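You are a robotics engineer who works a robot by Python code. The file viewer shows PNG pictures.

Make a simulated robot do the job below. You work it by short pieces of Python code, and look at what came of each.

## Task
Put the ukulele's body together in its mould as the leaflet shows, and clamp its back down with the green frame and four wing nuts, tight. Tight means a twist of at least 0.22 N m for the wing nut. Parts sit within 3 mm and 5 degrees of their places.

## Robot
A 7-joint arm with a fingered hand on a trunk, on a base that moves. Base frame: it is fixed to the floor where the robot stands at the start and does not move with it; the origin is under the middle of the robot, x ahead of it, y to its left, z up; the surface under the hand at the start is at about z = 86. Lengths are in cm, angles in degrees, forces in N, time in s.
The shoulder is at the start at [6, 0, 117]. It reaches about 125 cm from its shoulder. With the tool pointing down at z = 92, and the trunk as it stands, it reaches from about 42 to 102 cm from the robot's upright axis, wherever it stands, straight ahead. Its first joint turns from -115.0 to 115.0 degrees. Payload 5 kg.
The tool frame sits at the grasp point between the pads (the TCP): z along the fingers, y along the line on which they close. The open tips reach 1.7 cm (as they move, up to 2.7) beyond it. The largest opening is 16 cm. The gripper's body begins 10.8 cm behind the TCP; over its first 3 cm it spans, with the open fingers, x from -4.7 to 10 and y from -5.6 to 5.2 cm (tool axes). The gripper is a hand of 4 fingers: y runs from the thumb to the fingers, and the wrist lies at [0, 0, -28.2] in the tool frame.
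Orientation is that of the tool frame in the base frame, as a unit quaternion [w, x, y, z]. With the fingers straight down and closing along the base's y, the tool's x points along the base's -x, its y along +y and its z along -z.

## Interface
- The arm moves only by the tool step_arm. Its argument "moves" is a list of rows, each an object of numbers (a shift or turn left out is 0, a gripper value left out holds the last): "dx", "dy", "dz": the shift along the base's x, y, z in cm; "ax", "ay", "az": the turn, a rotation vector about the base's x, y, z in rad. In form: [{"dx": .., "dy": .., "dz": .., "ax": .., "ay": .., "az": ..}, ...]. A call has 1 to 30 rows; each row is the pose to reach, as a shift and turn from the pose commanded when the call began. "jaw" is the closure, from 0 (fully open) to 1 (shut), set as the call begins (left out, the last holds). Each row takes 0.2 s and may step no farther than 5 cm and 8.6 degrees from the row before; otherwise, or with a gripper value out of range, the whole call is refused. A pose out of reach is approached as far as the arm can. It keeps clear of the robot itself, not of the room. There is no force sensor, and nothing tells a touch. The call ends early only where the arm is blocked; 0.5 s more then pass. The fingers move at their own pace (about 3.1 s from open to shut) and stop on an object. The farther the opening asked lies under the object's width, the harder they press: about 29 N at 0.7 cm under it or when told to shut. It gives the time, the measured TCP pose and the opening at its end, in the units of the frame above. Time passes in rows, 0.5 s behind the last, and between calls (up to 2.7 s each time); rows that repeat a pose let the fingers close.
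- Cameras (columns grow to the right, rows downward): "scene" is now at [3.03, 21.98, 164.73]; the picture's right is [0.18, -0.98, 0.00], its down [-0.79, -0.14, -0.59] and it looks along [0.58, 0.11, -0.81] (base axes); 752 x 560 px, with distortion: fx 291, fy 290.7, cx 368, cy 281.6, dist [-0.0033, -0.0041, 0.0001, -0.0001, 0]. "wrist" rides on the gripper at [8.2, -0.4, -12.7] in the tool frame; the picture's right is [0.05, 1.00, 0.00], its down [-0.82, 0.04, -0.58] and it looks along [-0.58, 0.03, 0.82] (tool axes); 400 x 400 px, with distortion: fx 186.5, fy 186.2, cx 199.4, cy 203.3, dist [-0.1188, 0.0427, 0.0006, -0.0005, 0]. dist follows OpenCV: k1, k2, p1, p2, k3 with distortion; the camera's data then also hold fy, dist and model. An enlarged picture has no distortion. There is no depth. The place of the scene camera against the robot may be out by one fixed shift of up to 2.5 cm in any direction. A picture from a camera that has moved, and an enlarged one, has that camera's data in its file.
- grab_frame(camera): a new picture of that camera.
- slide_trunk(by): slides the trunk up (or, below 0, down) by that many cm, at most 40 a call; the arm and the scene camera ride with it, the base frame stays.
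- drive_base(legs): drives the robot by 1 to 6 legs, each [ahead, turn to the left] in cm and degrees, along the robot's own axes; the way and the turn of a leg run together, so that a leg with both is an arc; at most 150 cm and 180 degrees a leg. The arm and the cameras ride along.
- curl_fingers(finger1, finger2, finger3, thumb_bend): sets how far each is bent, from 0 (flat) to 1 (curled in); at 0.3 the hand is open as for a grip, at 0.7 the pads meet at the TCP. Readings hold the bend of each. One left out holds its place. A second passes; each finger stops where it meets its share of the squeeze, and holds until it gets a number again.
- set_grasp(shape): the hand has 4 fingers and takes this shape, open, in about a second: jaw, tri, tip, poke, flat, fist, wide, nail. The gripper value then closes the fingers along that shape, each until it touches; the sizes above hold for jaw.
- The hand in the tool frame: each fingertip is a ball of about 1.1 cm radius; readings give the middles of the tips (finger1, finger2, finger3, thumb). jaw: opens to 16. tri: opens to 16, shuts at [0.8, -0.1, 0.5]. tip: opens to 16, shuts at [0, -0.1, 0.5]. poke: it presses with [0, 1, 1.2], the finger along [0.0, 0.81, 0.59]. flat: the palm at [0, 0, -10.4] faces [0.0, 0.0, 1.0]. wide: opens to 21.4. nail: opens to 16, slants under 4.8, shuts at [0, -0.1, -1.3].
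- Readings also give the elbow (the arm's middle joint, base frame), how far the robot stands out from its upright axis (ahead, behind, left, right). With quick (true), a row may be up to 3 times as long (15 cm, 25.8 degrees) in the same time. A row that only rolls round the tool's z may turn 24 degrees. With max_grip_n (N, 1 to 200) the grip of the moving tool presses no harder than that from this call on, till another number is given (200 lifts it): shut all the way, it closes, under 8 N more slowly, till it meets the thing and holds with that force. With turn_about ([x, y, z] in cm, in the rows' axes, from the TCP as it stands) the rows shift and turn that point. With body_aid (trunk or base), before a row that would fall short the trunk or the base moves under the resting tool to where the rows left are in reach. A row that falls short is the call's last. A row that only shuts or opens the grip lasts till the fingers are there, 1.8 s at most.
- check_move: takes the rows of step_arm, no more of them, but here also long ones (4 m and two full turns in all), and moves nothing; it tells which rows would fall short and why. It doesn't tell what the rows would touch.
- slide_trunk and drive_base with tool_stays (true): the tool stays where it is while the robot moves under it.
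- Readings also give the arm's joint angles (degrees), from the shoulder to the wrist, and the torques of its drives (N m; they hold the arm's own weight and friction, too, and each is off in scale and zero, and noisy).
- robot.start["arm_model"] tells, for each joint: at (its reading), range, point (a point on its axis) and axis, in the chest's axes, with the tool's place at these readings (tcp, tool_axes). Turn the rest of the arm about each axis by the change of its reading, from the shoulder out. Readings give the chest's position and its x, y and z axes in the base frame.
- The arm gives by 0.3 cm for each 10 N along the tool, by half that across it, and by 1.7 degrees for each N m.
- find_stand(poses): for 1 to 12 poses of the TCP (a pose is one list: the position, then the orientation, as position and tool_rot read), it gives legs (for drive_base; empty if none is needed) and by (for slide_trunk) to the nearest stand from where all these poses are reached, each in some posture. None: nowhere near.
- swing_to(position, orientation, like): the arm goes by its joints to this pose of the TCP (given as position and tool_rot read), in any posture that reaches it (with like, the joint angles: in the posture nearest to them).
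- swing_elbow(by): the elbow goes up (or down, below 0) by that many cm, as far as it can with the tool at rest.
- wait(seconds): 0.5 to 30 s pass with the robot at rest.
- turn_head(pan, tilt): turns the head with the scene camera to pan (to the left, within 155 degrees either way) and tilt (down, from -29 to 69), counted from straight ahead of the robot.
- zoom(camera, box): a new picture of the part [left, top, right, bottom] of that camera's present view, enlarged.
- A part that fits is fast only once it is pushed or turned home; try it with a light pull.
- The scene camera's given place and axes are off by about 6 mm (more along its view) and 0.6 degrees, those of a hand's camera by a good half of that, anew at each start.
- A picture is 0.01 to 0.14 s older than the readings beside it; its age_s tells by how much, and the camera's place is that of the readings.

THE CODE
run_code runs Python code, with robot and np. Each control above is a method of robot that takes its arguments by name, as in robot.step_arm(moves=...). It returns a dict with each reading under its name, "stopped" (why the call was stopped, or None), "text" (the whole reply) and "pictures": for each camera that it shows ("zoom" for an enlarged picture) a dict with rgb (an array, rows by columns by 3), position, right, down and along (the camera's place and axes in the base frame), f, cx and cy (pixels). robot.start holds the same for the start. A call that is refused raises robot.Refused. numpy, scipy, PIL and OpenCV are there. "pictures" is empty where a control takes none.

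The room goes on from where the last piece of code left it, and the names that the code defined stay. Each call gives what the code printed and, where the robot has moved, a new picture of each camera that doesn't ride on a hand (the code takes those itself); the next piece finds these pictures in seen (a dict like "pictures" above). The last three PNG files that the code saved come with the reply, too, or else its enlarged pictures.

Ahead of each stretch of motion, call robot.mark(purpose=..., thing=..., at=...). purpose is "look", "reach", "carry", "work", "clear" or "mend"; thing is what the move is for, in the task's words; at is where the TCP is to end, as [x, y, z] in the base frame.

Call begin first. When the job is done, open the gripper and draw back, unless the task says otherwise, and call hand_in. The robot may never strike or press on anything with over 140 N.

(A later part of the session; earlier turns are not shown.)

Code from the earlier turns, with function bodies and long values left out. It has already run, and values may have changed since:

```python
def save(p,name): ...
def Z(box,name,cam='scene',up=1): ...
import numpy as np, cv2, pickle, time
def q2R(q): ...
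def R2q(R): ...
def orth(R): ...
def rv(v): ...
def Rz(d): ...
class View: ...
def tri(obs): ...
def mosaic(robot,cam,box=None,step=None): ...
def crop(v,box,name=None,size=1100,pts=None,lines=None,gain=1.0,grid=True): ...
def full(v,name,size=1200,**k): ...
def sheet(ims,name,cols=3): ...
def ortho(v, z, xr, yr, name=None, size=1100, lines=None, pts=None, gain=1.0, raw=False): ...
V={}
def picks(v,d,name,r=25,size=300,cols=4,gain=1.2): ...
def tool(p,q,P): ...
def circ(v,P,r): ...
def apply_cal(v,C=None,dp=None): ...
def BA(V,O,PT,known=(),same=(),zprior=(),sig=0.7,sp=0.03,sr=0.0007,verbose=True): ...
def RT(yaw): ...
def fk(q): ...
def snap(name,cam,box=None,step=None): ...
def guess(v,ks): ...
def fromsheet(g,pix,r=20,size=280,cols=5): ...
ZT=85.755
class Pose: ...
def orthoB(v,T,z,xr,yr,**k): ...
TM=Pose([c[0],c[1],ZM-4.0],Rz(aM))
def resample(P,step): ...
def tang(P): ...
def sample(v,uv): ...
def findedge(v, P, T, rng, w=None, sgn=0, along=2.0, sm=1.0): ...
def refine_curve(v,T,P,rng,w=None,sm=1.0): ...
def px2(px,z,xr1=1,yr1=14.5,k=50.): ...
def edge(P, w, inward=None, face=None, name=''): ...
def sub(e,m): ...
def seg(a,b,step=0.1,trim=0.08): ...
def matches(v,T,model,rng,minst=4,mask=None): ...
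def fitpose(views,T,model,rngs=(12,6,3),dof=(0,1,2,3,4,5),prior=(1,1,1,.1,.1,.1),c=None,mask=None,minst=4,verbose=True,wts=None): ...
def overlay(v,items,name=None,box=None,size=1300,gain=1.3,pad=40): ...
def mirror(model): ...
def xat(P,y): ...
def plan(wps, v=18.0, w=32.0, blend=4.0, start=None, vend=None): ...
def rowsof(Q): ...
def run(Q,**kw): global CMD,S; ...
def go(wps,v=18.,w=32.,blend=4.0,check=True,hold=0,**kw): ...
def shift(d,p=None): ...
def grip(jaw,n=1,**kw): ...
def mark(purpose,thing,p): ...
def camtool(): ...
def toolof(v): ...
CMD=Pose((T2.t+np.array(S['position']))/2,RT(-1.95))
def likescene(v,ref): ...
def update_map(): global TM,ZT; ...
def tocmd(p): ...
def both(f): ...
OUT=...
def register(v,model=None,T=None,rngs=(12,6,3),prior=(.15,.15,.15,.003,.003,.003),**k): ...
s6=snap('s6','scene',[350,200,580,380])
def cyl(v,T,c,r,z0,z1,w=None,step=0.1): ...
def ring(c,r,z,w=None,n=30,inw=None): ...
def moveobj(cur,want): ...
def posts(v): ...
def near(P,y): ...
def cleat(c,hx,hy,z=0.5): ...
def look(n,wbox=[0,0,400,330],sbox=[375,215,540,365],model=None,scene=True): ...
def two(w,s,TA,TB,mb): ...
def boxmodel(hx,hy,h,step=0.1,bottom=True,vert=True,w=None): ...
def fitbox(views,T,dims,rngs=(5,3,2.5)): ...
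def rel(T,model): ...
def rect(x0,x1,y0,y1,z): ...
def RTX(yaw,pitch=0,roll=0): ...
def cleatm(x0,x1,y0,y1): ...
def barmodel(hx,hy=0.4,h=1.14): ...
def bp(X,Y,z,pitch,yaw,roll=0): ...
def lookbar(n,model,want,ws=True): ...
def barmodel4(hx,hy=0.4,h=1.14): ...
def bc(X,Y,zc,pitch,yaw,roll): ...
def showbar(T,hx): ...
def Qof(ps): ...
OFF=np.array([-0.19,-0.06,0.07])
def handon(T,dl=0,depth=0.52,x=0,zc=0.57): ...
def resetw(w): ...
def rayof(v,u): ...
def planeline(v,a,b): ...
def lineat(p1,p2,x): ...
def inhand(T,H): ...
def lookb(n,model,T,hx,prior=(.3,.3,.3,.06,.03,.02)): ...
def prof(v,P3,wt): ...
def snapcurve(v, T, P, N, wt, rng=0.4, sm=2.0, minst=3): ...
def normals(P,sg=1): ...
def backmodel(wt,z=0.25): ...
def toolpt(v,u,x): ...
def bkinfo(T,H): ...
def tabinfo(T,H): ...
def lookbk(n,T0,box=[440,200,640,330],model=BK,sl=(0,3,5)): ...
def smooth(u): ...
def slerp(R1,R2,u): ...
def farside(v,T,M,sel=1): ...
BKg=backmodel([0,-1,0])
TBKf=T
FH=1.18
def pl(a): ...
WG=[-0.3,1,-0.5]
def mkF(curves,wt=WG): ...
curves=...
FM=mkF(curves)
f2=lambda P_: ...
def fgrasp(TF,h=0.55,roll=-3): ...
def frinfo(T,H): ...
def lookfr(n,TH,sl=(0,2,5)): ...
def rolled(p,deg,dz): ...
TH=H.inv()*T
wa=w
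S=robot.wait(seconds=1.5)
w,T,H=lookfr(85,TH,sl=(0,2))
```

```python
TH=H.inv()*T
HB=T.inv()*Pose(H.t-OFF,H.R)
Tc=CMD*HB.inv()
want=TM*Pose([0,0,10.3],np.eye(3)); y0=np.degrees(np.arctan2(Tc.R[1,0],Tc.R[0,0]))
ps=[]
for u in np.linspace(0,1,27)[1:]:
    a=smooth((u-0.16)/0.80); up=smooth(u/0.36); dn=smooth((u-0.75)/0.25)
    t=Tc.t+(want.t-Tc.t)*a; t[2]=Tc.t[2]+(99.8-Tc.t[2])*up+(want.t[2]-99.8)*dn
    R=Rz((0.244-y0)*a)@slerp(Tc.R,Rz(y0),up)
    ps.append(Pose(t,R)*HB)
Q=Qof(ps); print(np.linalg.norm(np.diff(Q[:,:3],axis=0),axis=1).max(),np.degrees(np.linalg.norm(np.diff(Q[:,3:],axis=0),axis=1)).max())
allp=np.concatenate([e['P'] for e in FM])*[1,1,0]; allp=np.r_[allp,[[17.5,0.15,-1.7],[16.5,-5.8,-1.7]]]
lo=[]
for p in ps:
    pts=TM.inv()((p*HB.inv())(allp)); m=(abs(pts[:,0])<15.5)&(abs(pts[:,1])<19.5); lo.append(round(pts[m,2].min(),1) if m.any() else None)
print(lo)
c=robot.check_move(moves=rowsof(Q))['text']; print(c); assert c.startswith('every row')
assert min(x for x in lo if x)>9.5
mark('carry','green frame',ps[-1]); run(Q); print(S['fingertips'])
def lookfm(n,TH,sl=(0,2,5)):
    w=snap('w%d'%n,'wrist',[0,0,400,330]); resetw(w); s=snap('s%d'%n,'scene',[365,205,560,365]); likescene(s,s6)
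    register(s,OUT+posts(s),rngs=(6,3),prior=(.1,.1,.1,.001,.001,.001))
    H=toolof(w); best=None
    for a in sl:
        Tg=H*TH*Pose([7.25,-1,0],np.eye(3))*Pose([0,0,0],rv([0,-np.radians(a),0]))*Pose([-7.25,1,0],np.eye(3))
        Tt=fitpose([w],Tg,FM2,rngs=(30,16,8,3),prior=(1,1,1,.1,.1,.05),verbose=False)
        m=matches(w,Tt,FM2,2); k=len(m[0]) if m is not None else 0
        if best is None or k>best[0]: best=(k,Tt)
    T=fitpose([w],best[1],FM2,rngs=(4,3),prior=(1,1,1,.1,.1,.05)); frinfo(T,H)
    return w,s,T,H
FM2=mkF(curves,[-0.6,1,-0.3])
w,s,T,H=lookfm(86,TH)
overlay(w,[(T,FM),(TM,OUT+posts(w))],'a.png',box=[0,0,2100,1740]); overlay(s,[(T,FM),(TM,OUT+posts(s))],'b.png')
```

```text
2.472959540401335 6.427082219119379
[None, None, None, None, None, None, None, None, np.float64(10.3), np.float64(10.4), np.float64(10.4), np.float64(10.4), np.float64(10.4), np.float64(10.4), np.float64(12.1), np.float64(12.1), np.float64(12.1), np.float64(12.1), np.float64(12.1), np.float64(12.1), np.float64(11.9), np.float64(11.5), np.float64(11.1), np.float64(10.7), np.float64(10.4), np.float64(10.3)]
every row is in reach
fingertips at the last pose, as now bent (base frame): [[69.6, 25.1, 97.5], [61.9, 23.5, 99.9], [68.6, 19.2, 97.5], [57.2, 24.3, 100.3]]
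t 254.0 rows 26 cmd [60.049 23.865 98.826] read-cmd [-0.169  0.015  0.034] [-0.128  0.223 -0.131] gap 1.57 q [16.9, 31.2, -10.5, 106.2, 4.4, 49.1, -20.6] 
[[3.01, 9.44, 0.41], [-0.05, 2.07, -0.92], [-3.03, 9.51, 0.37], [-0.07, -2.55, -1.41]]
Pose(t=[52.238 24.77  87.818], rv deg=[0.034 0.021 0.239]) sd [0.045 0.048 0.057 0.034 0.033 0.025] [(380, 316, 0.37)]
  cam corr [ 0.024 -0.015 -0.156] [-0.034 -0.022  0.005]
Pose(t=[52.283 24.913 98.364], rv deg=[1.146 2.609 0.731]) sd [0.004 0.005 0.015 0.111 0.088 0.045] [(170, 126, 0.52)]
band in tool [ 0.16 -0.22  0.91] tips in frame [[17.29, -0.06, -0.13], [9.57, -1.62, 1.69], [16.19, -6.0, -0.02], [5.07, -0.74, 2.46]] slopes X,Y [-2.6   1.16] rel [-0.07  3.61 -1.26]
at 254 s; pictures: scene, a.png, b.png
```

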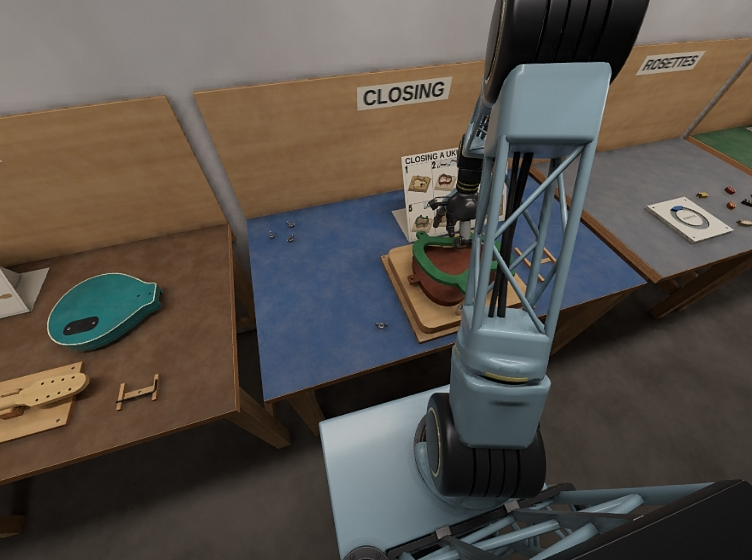

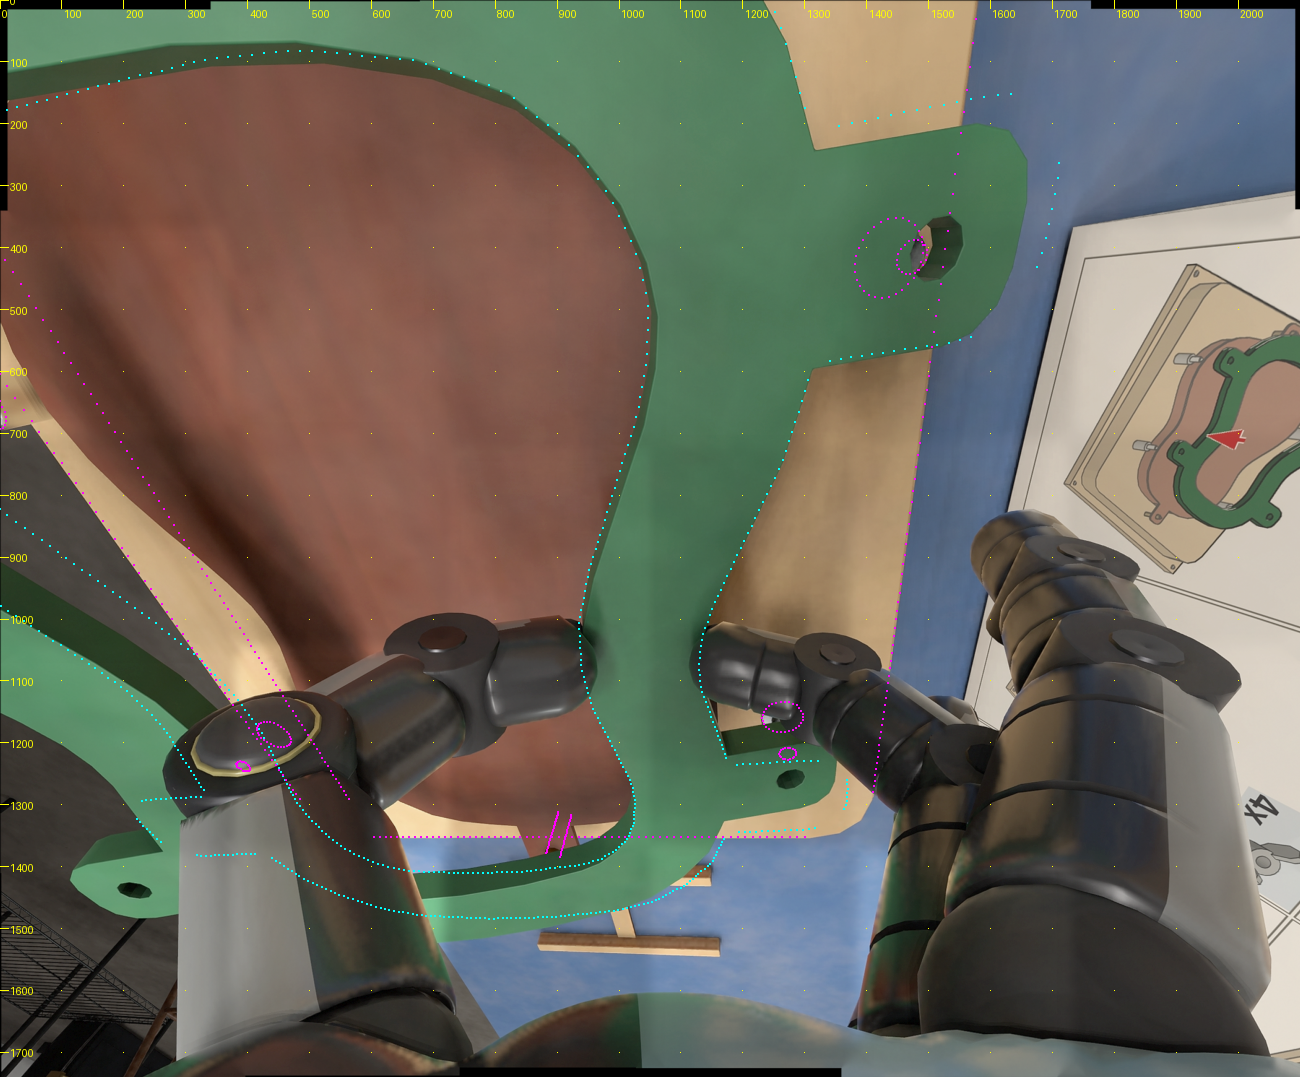

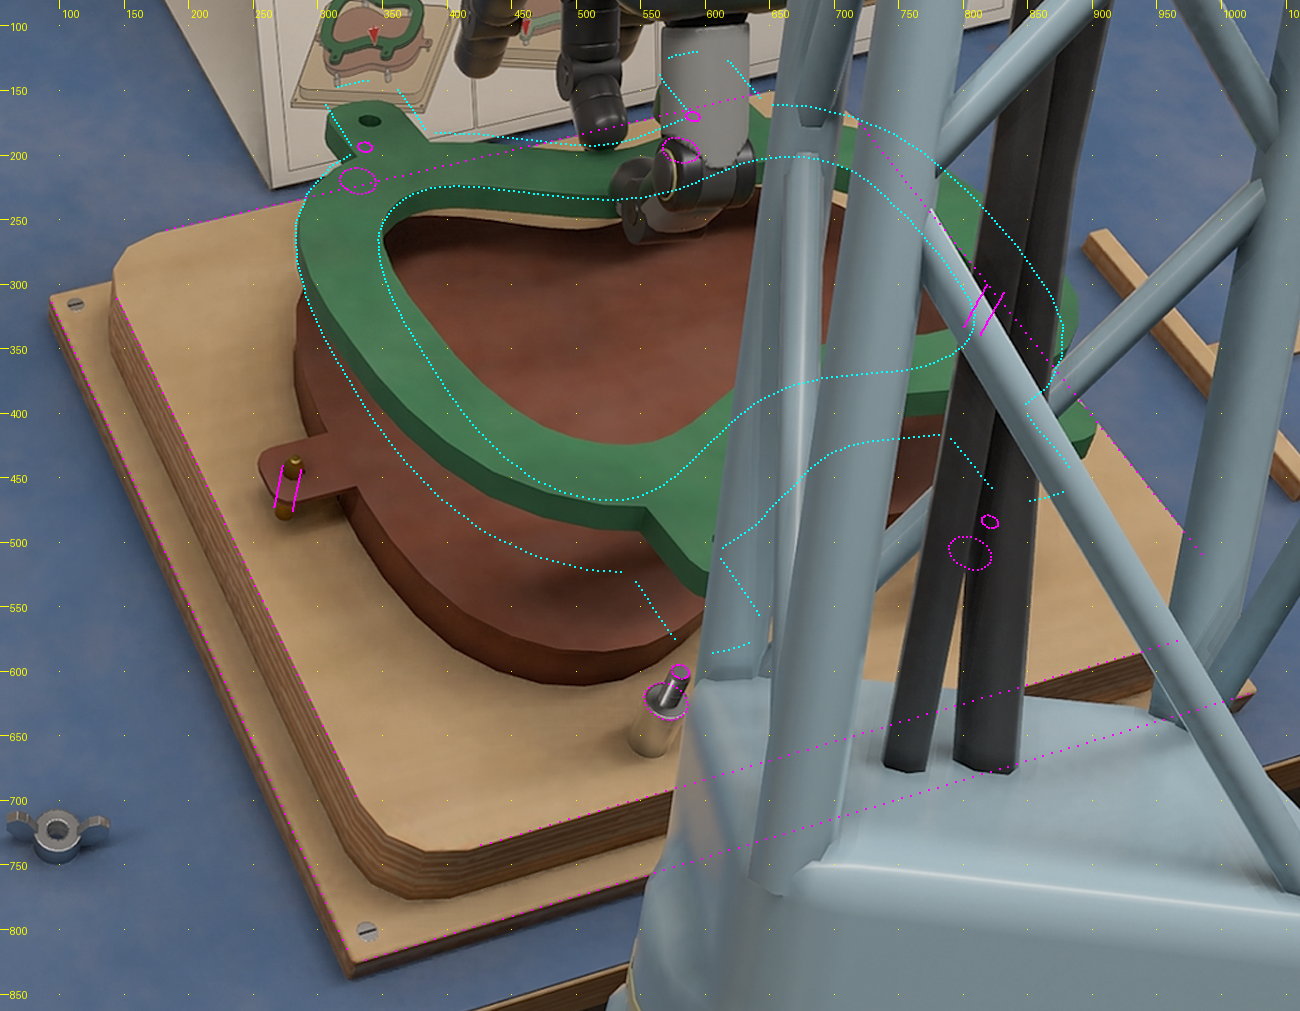

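```python
def fitfr(w,s,H,TH,sl):
    best=None
    for a in sl:
      for dz in (0,-0.3):
        Tg=H*TH*Pose([7.25,-1,dz],np.eye(3))*Pose([0,0,0],rv([0,-np.radians(a),0]))*Pose([-7.25,1,0],np.eye(3))
        Tt=fitpose([w],Tg,FM2,rngs=(30,16,8,3),prior=(1,1,1,.1,.1,.05),verbose=False)
        m=matches(w,Tt,FM2,2); k=len(m[0]) if m is not None else 0
        if best is None or k>best[0]: best=(k,Tt)
    T=fitpose([w],best[1],FM2,rngs=(4,3),prior=(1,1,1,.1,.1,.05)); frinfo(T,H); return T
T=fitfr(w,s,H,TH,(-6,-9,-12,-15))
HOL=np.array([[14,7,0],[11.5,-7.48,0],[-14,7,0],[-11.5,-7.48,0]])
print((TM.inv()(T(HOL))).round(2))
overlay(w,[(T,FM),(TM,OUT+posts(w))],'a.png',box=[0,0,2100,1740],size=1000); overlay(s,[(T,FM),(TM,OUT+posts(s))],'b.png',size=1000)
sheet([crop(v,[780,950,1300,1200],size=800,gain=2.0) for v in (V['w82'],V['w83'],V['w85'],w)],'c.png',2)
```

```text
Pose(t=[52.298 24.837 99.429], rv deg=[ 3.029 11.577  0.152]) sd [0.003 0.003 0.004 0.03  0.025 0.016] [(443, 434, 0.12)]
band in tool [ 0.02 -0.33  1.01] tips in frame [[17.3, 0.19, 1.51], [9.4, -1.41, 2.16], [16.24, -5.76, 1.65], [4.83, -0.57, 2.19]] slopes X,Y [-11.57   3.02] rel [-1.94 -5.36 -0.71]
[[ 13.77   7.17   9.28]
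 [ 11.22  -7.3    9.02]
 [-13.66   7.06  14.9 ]
 [-11.31  -7.39  13.63]]
at 254 s; pictures: a.png, b.png, c.png
```

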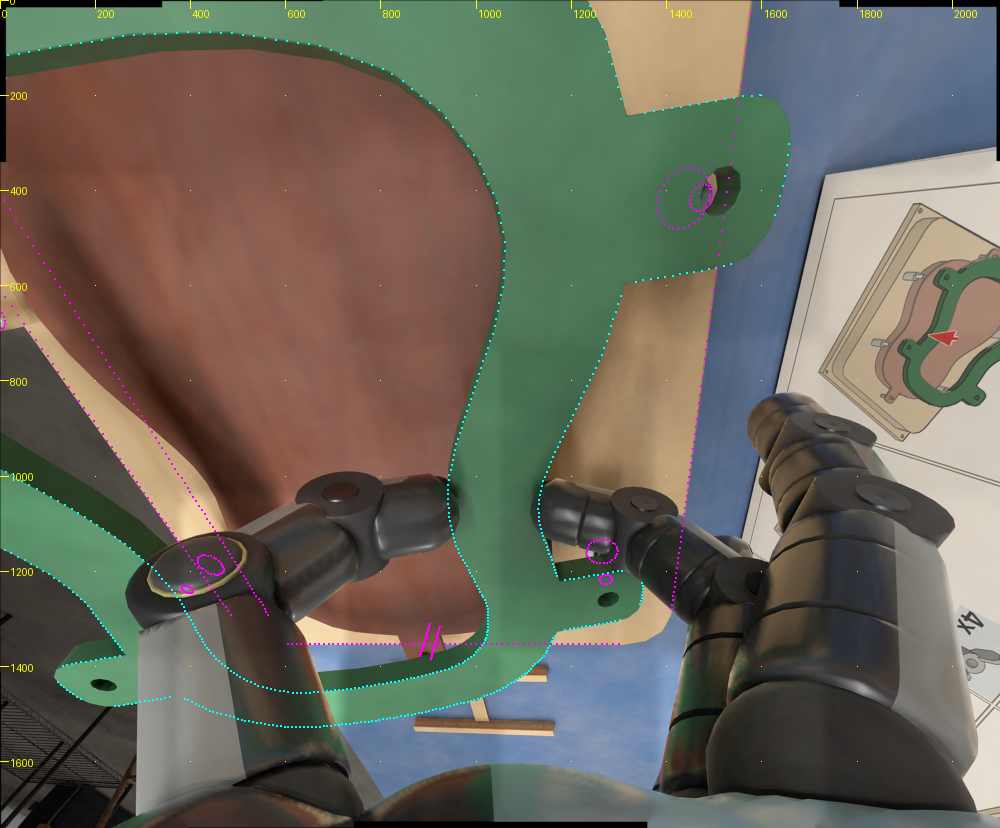

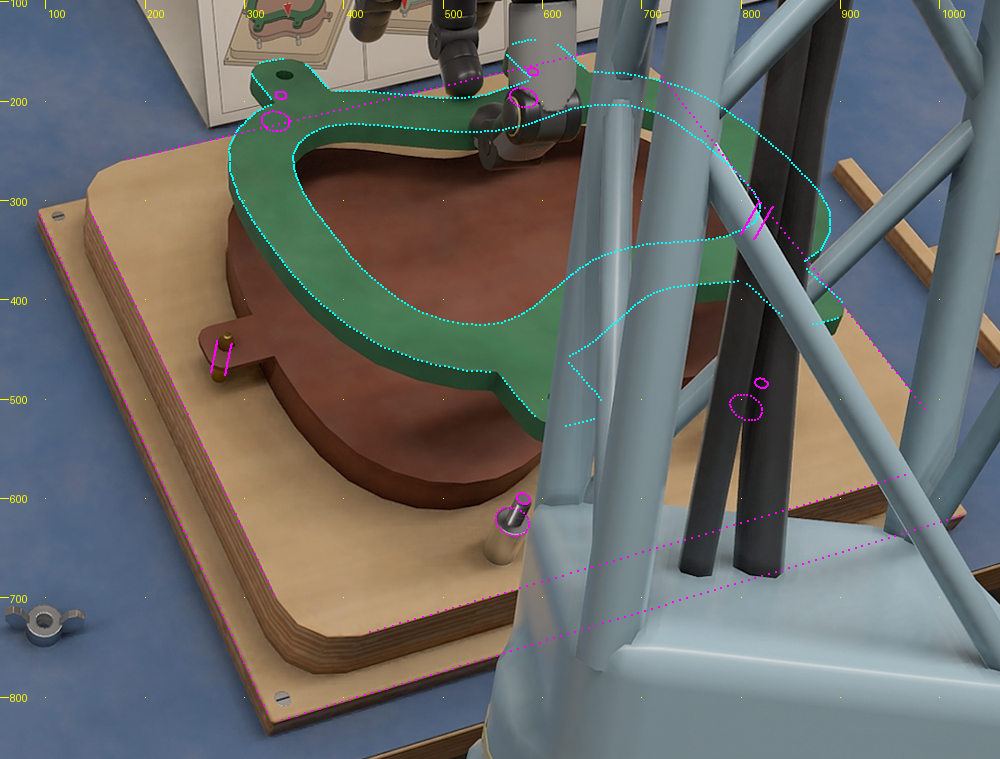

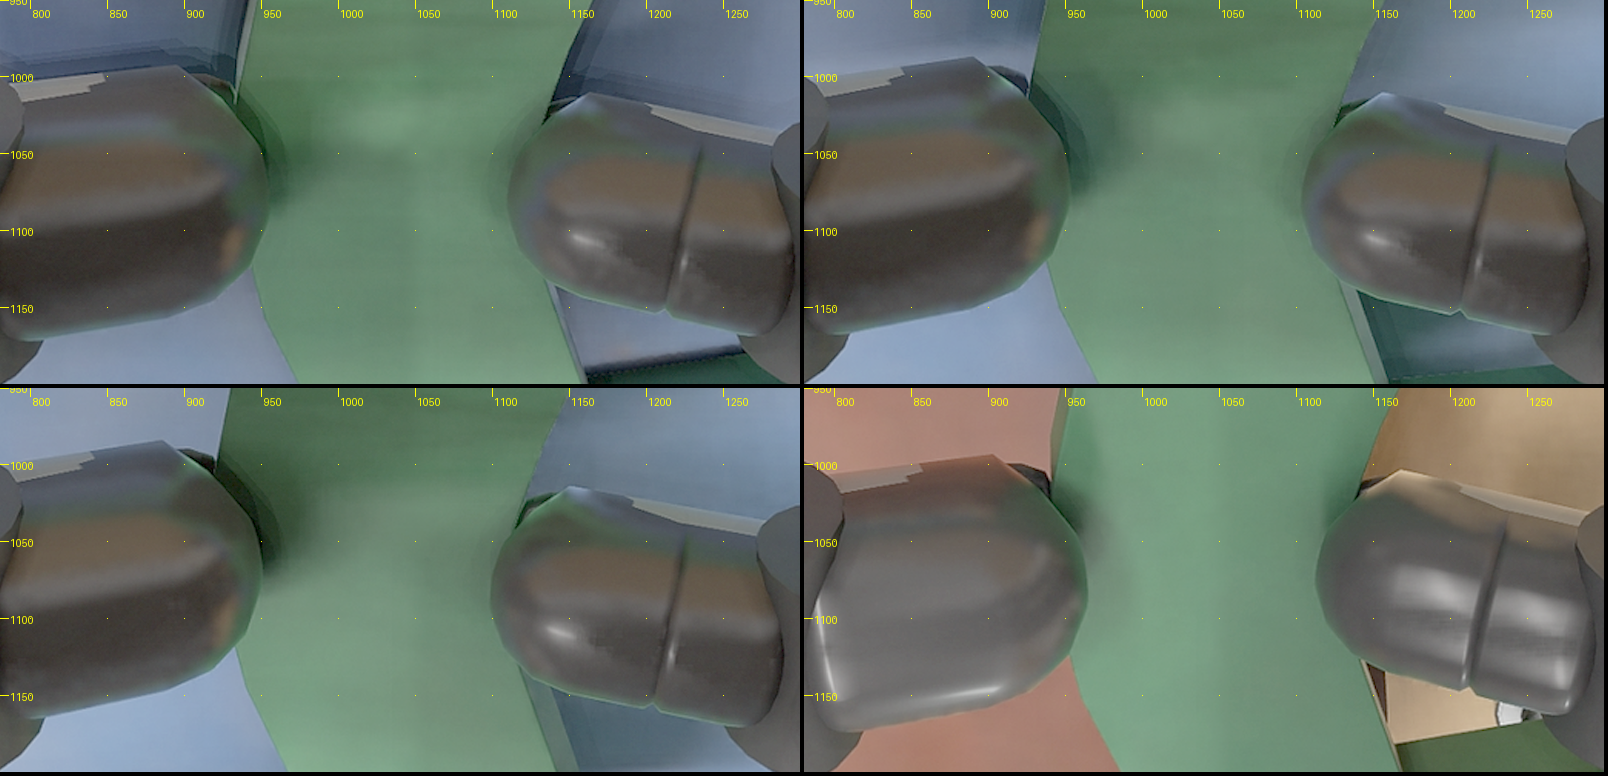

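```python
BKw=rel(TM.inv()*TBKf,BKg)
def occl(v,T,M):
    # drop model points hidden behind the frame or the fingers (by colour)
    out=[]
    for e in M:
        u=v.proj(TM(e['P'])); I=v.img.astype(float); Hh,Ww=I.shape[:2]; ok=(u[:,0]>15)&(u[:,0]<Ww-15)&(u[:,1]>15)&(u[:,1]<Hh-15)
        for dx,dy in ((-9,0),(9,0),(0,9),(0,-9)):
            c=I[np.clip(u[:,1].astype(int)+dy,0,Hh-1),np.clip(u[:,0].astype(int)+dx,0,Ww-1)]
            green=(c[:,1]>c[:,0]+3)&(c[:,1]>c[:,2]+3); ok&=~green
        if ok.sum()>2: out.append(sub(e,ok))
    return out
def both_fit(w,s,T):
    TH_=toolof(w).inv()*T
    register(w,occl(w,T,OUT[:4]+posts(w)+farside(w,TM,BKw)),rngs=(10,6,3),prior=(.1,.1,.1,.002,.002,.002))
    T=toolof(w)*TH_
    T1=fitpose([s],T,FM2,rngs=(6,3),prior=(.3,.3,.1,.003,.003,.02),verbose=False)
    print('holes wrist',(TM.inv()(T(HOL))-HOL).round(2).tolist()); print('holes scene',(TM.inv()(T1(HOL))-HOL).round(2).tolist())
    return T,T1
T,T1=both_fit(w,s,T)
hm=[ring(h[:2],0.475,z) for h in HOL for z in (0,FH)] if False else None
def holemodel():
    M=[]
    for h in HOL:
        for z in (0,FH):
            a=np.linspace(0,2*np.pi,25); M.append(edge(np.c_[h[0]+0.475*np.cos(a),h[1]+0.475*np.sin(a),np.full(25,z)],WG))
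    return M
HM=holemodel()
def studview(w,s,T,name='a.png'):
    ims=[]
    for v,ks,r in ((w,(0,1),110),(s,(0,2),55)):
        for k in ks:
            u=v.proj(TM(HOL[k]+[0,0,9.0])); ims.append(overlay(v,[(T,HM),(TM,posts(v))],box=[u[0]-r,u[1]-r,u[0]+r,u[1]+r],size=600,gain=1.6))
    sheet(ims,name,2)
studview(w,s,T)
u=V['w62'].proj(TM([11.5,-7.48,8])); u2=V['w61'].proj(TM([11.5,-7.48,8])); sheet([crop(V['w62'],[u[0]-80,u[1]-80,u[0]+80,u[1]+80],size=600),crop(V['w61'],[u2[0]-80,u2[1]-80,u2[0]+80,u2[1]+80],size=600)],'b.png',2)
```

```text
Pose(t=[52.272 24.773 87.774], rv deg=[ 0.038 -0.03   0.313]) sd [0.035 0.049 0.027 0.064 0.064 0.053] [(115, 111, 0.14)]
  cam corr [ 0.044 -0.055 -0.078] [-0.038  0.03  -0.07 ]
  tool-cmd [-0.2   -0.098 -0.001] [-0.102  0.142 -0.135]
holes wrist [[-0.2, 0.1, 9.2], [-0.26, 0.11, 8.95], [0.38, 0.03, 14.83], [0.21, 0.05, 13.58]]
holes scene [[-0.12, 0.07, 9.16], [-0.2, 0.09, 8.91], [0.46, 0.03, 14.81], [0.27, 0.05, 13.55]]
at 254 s; pictures: a.png, b.png
```

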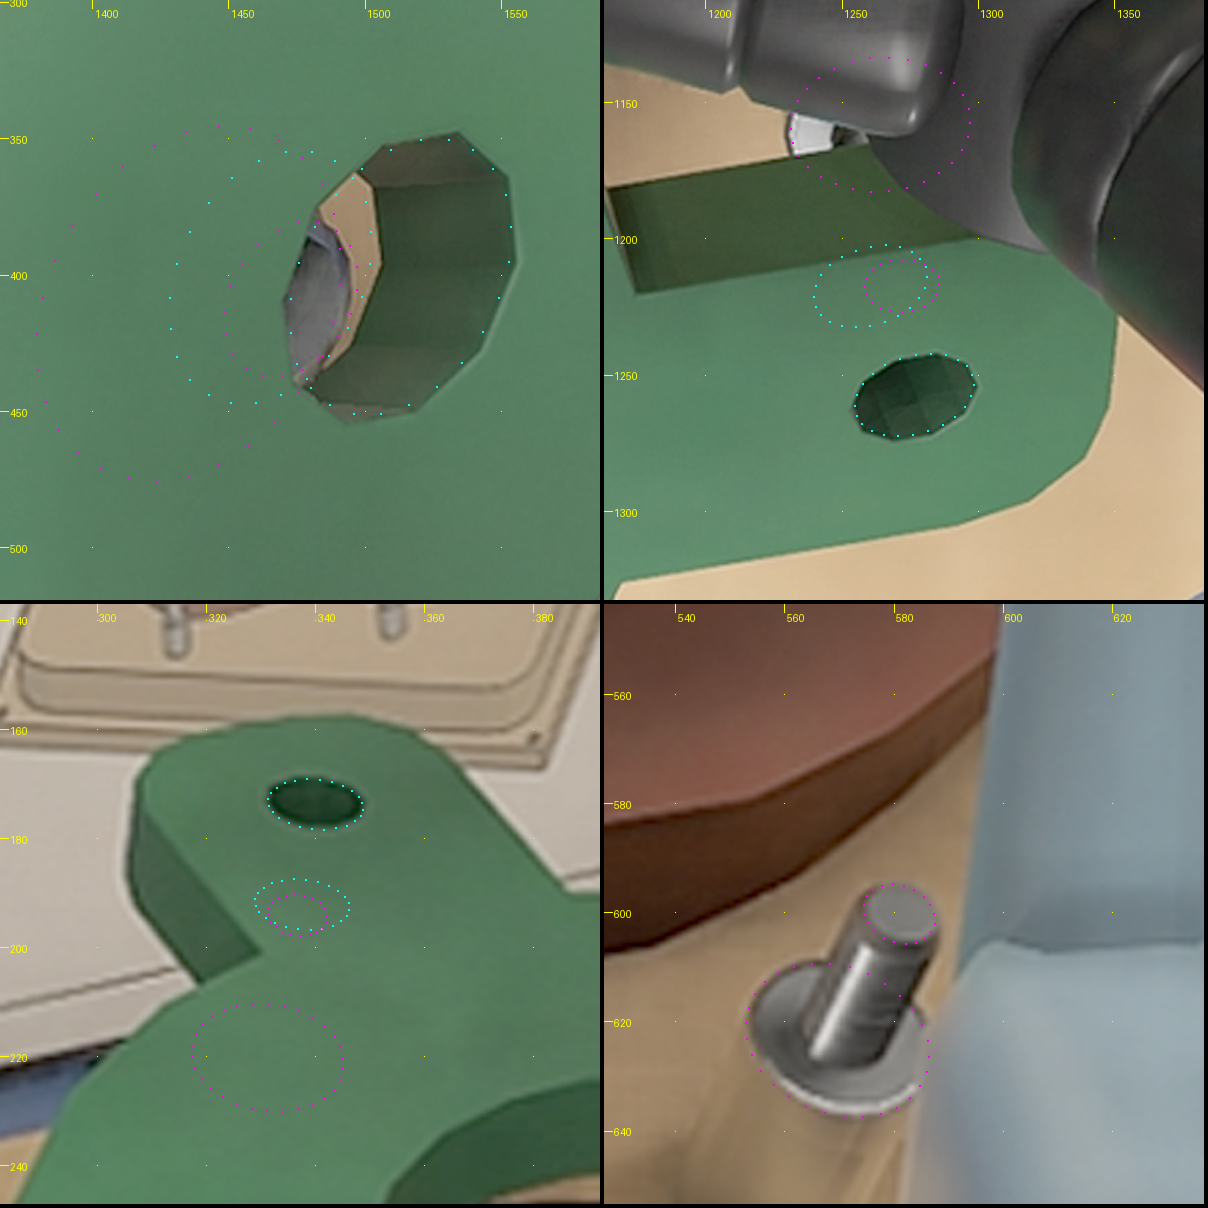

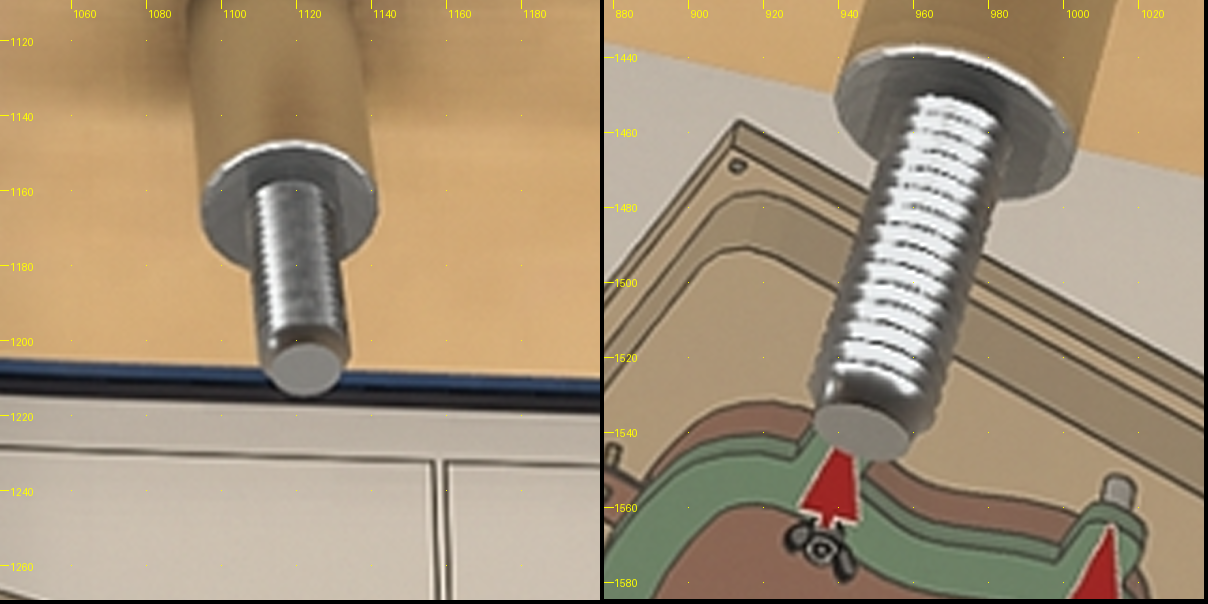

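```python
def fpose(tilt,zfar,dx=0,dy=0,yaw=0):
    R=Rz(yaw)@rv([0,np.radians(tilt),0]); c=np.array([12.75,-0.24,0]); return TM*Pose(c+[dx,dy,zfar]-R@c,R)
def blend(T,T1,k=0.3): return Pose(T.t+(T1.t-T.t)*k*np.array([1,1,0.3]),T.R)
Tm=blend(T,T1); g=moveobj(Tm,fpose(3.0,9.35))
TH=toolof(w).inv()*T
ps=[Pose(CMD.t+(g.t-CMD.t)*u+[0,0,0.15*np.sin(np.pi*u)],slerp(CMD.R,g.R,u)) for u in smooth(np.linspace(0,1,7)[1:])]
mark('carry','green frame',g); run(Qof(ps)); print(S['fingertips'])
def lookfm(n,TH,sl=(0,3,-3,7,11)):
    w=snap('w%d'%n,'wrist',[0,0,400,330]); resetw(w); s=snap('s%d'%n,'scene',[365,205,560,365]); likescene(s,s6)
    register(s,occl(s,None,OUT+posts(s)+farside(s,TM,BKw)),rngs=(6,3),prior=(.1,.1,.1,.001,.001,.001))
    T=fitfr(w,s,toolof(w),TH,sl); T,T1=both_fit(w,s,T); studview(w,s,T)
    return w,s,T,T1
w,s,T,T1=lookfm(87,TH)
```

```text
t 255.6 rows 6 cmd [60.006 23.833 98.398] read-cmd [-0.056  0.057  0.092] [ 0.178 -0.119  0.037] gap 1.62 q [18.5, 27.5, -9.1, 113.2, 6.6, 36.6, -23.3] 
[[3.01, 9.44, 0.41], [0.0, 1.99, -0.94], [-3.03, 9.51, 0.37], [0.02, -2.84, -1.2]]
Pose(t=[52.268 24.781 87.809], rv deg=[0.017 0.007 0.248]) sd [0.047 0.051 0.058 0.035 0.034 0.025] [(320, 289, 0.35)]
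  cam corr [ 0.02  -0.04  -0.122] [-0.017 -0.007 -0.004]
Pose(t=[52.231 24.775 97.086], rv deg=[-0.814 -2.746  0.587]) sd [0.002 0.002 0.004 0.028 0.025 0.018] [(456, 450, 0.14)]
band in tool [ 0.03 -0.41  1.03] tips in frame [[17.49, 0.13, 0.56], [9.61, -1.41, 1.97], [16.42, -5.82, 0.71], [4.87, -0.48, 2.23]] slopes X,Y [ 2.74 -0.83] rel [-0.99  0.2  -0.81]
Pose(t=[52.273 24.655 87.753], rv deg=[-0.052  0.006  0.29 ]) sd [0.041 0.041 0.037 0.099 0.083 0.06 ] [(51, 45, 0.08)]
  cam corr [ 0.025  0.031 -0.038] [ 0.052 -0.006 -0.046]
  tool-cmd [-0.151  0.026  0.052] [ 0.141 -0.065 -0.028]
holes wrist [[-0.09, 0.19, 9.91], [-0.02, 0.18, 9.99], [-0.06, 0.03, 8.57], [0.01, 0.05, 8.88]]
holes scene [[-0.07, 0.07, 9.88], [-0.0, 0.05, 9.93], [-0.04, -0.08, 8.51], [0.02, -0.07, 8.8]]
at 256 s; pictures: scene, a.png
```

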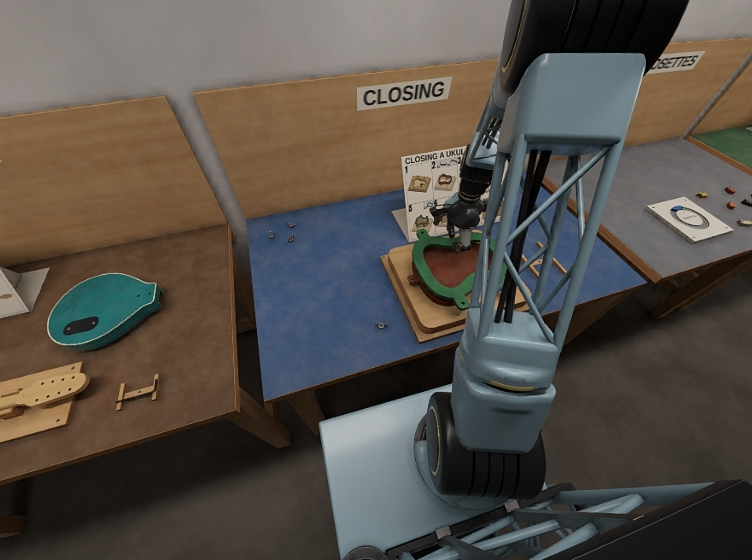

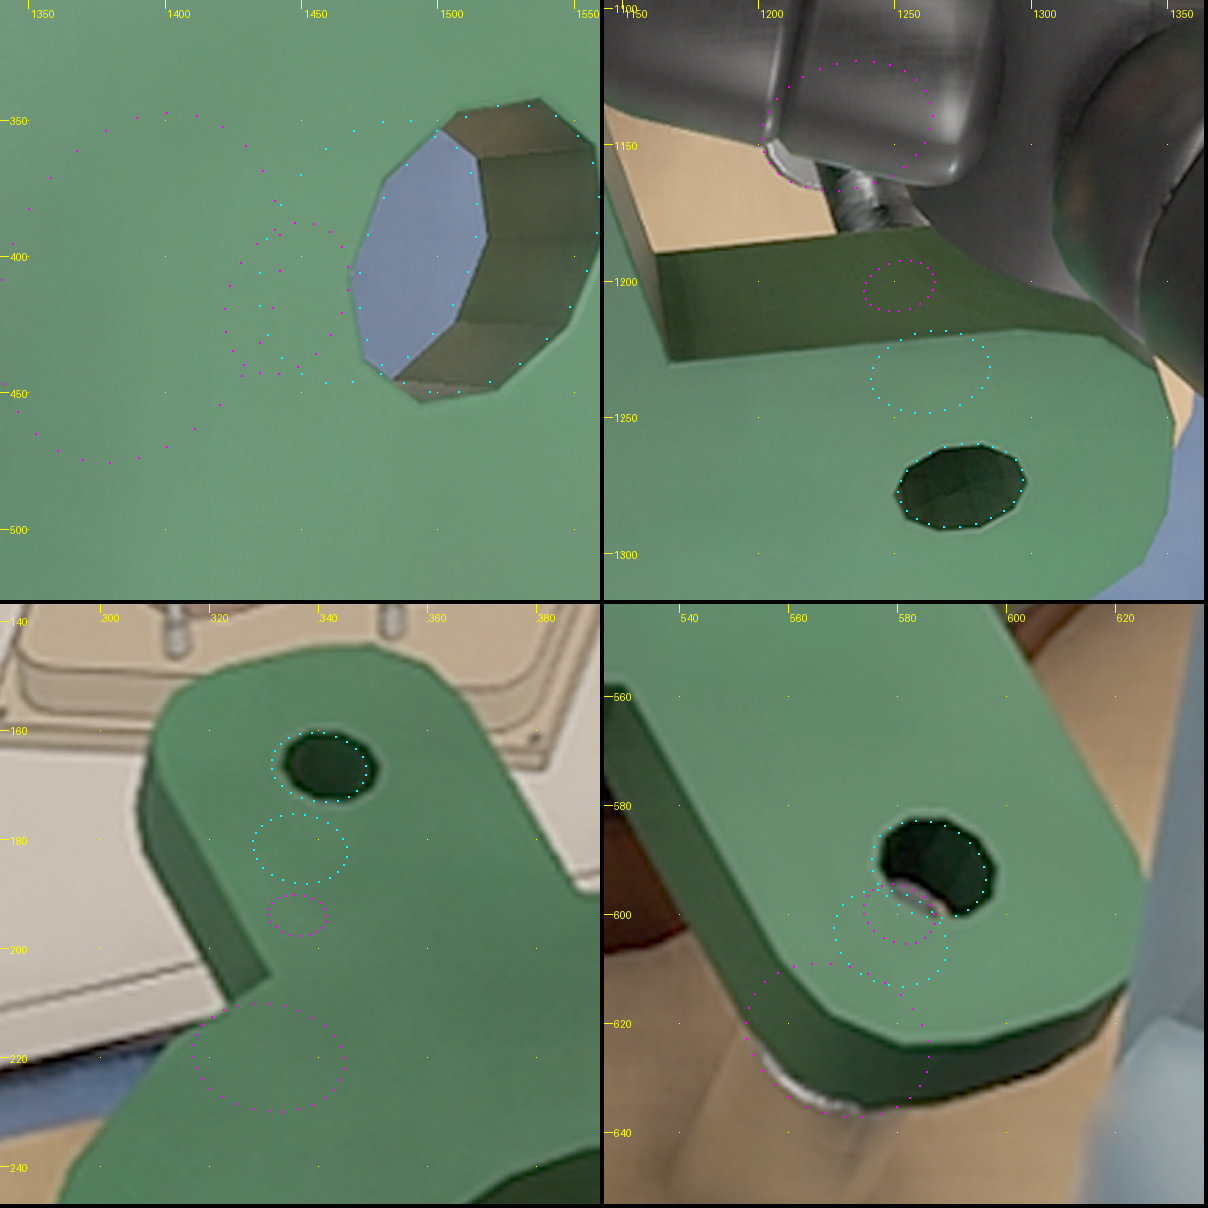

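```python
Tm=Pose(T.t+(T1.t-T.t)*[0.4,0.55,0.2],T.R); print((TM.inv()(Tm(HOL))-HOL).round(2).tolist())
TH=toolof(w).inv()*T
g1_=moveobj(Tm,fpose(-2.2,9.5)); g2_=moveobj(Tm,fpose(-0.8,8.45))
ps=[g1_]+[Pose(g1_.t+(g2_.t-g1_.t)*u,slerp(g1_.R,g2_.R,u)) for u in (0.3,0.55,0.8,1)]
mark('carry','green frame',g2_); run(Qof(ps)); print(S['fingertips'],S['joint torques'])
w,s,T,T1=lookfm(88,TH,sl=(0,3,-3,-7))
```

```text
[[-0.09, 0.12, 9.9], [-0.01, 0.11, 9.97], [-0.05, -0.03, 8.56], [0.01, -0.02, 8.87]]
t 256.8 rows 5 cmd [60.08  23.731 97.071] read-cmd [-0.18   0.069  0.069] [-0.067 -0.008 -0.017] gap 1.62 q [18.1, 29.5, -9.4, 111.8, 6.2, 38.2, -22.5] 
[[3.01, 9.44, 0.41], [0.0, 1.99, -0.94], [-3.03, 9.51, 0.37], [0.02, -2.84, -1.2]] [-0.77, -35.66, -1.44, -11.89, -0.28, 0.25, 0.14]
Pose(t=[52.23  24.769 87.846], rv deg=[ 0.016 -0.008  0.238]) sd [0.044 0.049 0.059 0.034 0.032 0.026] [(337, 299, 0.34)]
  cam corr [ 0.071 -0.038 -0.144] [-0.016  0.008  0.006]
Pose(t=[52.207 24.733 96.004], rv deg=[-0.156 -0.907  0.291]) sd [0.002 0.002 0.004 0.029 0.026 0.017] [(456, 448, 0.14)]
band in tool [ 0.03 -0.41  1.03] tips in frame [[17.49, 0.12, 0.54], [9.61, -1.41, 1.96], [16.42, -5.82, 0.69], [4.87, -0.48, 2.24]] slopes X,Y [ 0.91 -0.16] rel [-1.    0.37 -0.82]
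Pose(t=[52.228 24.721 87.733], rv deg=[-0.014  0.029  0.25 ]) sd [0.038 0.025 0.039 0.079 0.085 0.057] [(58, 52, 0.04)]
  cam corr [ 0.056 -0.013 -0.02 ] [ 0.014 -0.029 -0.006]
  tool-cmd [-0.171 -0.02   0.064] [-0.02  -0.033 -0.015]
holes wrist [[-0.03, 0.02, 8.48], [-0.02, 0.02, 8.48], [-0.03, -0.0, 8.02], [-0.02, 0.0, 8.1]]
holes scene [[0.01, -0.03, 8.43], [0.02, -0.04, 8.42], [0.01, -0.05, 8.01], [0.02, -0.05, 8.08]]
at 257 s; pictures: scene, a.png
```

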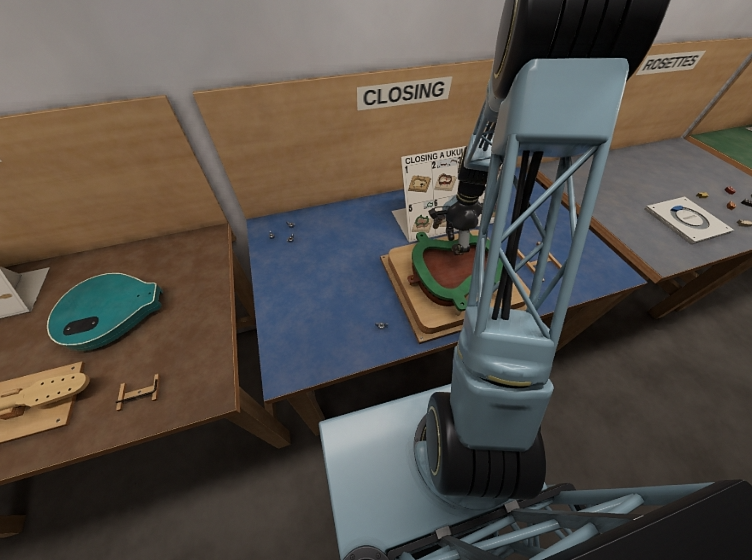

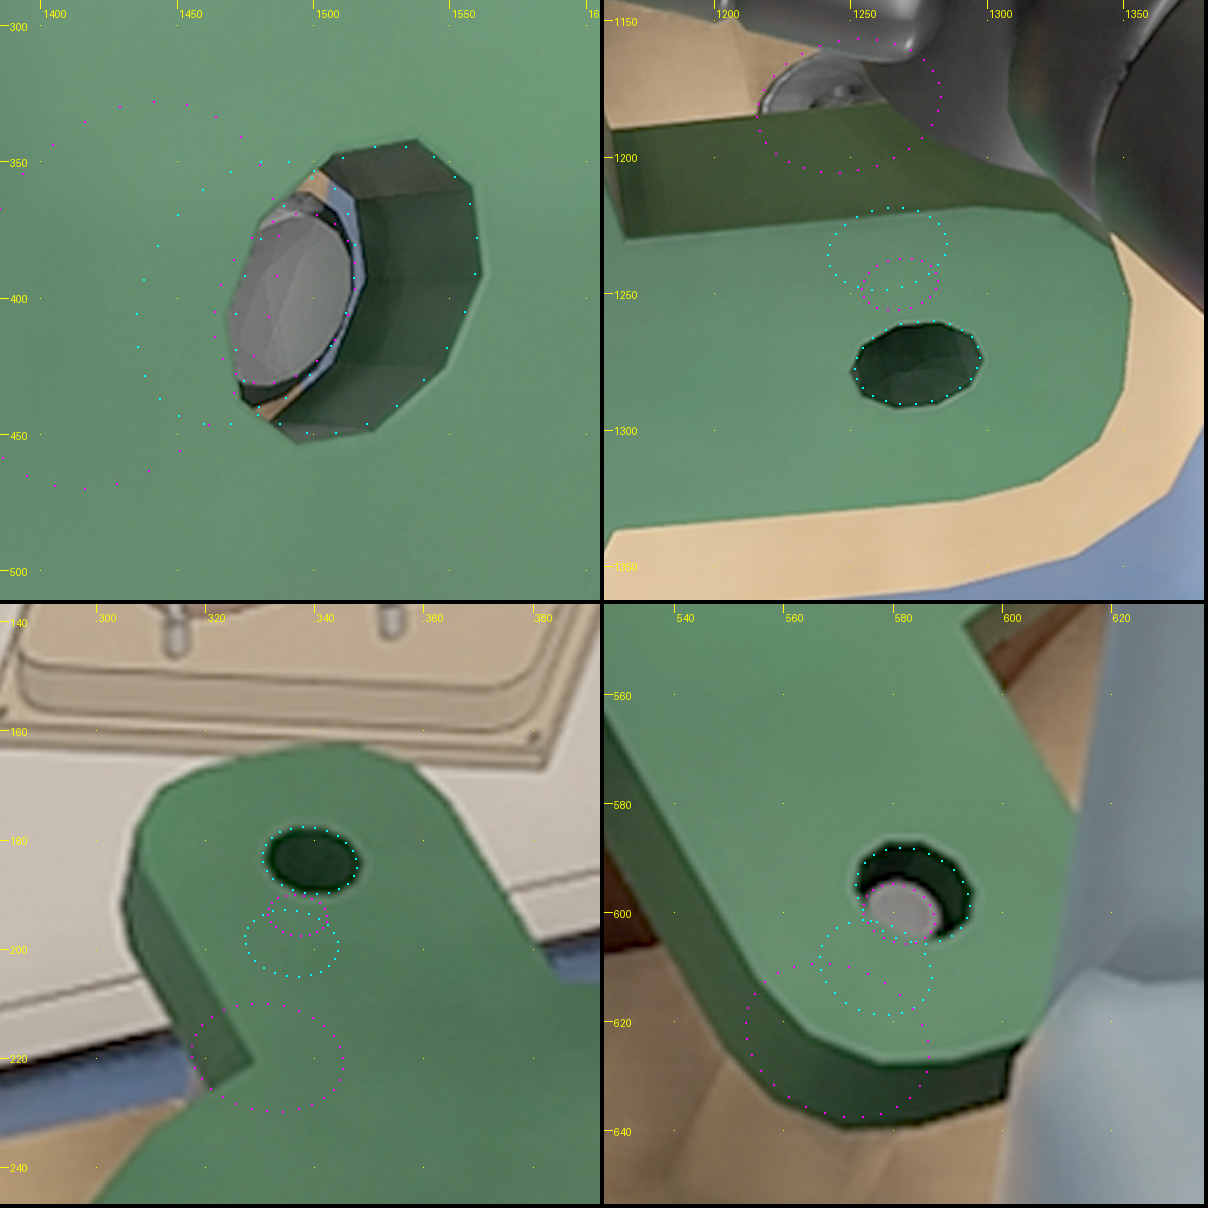

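```python
Tm=Pose(T.t+(T1.t-T.t)*[0.4,0.4,0.2],T.R); TH=toolof(w).inv()*T
g=moveobj(Tm,fpose(-0.2,6.82)); mark('carry','green frame',g)
run(Qof([Pose(CMD.t+(g.t-CMD.t)*u,slerp(CMD.R,g.R,u)) for u in (0.15,0.38,0.62,0.85,1)])); print(S['fingertips'],S['joint torques'])
mark('clear','green frame',shift([0,0,5]))
grip(0.73,4)
w=snap('w89','wrist',[0,0,400,330]); resetw(w); s=snap('s89','scene',[365,205,560,365]); likescene(s,s6)
register(s,occl(s,None,OUT+posts(s)),rngs=(6,3),prior=(.1,.1,.1,.001,.001,.001))
T=fitpose([w],fpose(0,6.8),FM2,rngs=(30,16,8,3),prior=(1,1,1,.1,.1,.05)); print((TM.inv()(T(HOL))-HOL).round(2).tolist())
studview(w,s,T)
```

```text
t 258.2 rows 5 cmd [60.102 23.733 95.481] read-cmd [-0.192  0.137  0.119] [ 0.013 -0.113  0.018] gap 1.62 q [18.3, 31.2, -9.2, 111.5, 6.3, 37.5, -22.6] 
[[3.01, 9.44, 0.41], [0.0, 1.99, -0.94], [-3.03, 9.51, 0.37], [0.02, -2.84, -1.2]] [-2.46, -33.03, -0.13, -12.02, -0.31, 0.34, 0.08]
t 260.4 rows 4 cmd [60.102 23.733 95.481] read-cmd [-0.182  0.137  0.099] [-0.06  -0.025  0.018] gap 4.16 q [18.3, 31.2, -9.2, 111.4, 6.3, 37.6, -22.6] 
tips [[2.97, 11.8, -0.88], [-0.02, 3.16, -1.09], [-3.0, 12.33, -1.55], [0.01, -3.52, -1.38]] bend [0.06, 0.63, 0.02, 0.47]
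Pose(t=[52.261 24.777 87.807], rv deg=[ 0.015 -0.     0.242]) sd [0.044 0.048 0.06  0.034 0.033 0.025] [(373, 317, 0.38)]
  cam corr [ 0.032 -0.044 -0.112] [-0.015  0.     0.002]
Pose(t=[52.213 24.774 94.569], rv deg=[-0.09   0.021  0.271]) sd [0.002 0.002 0.003 0.028 0.026 0.017] [(468, 461, 0.12)]
[[-0.08, 0.07, 6.85], [-0.08, 0.07, 6.87], [-0.08, 0.05, 6.86], [-0.08, 0.06, 6.88]]
at 260 s; pictures: scene, a.png
```

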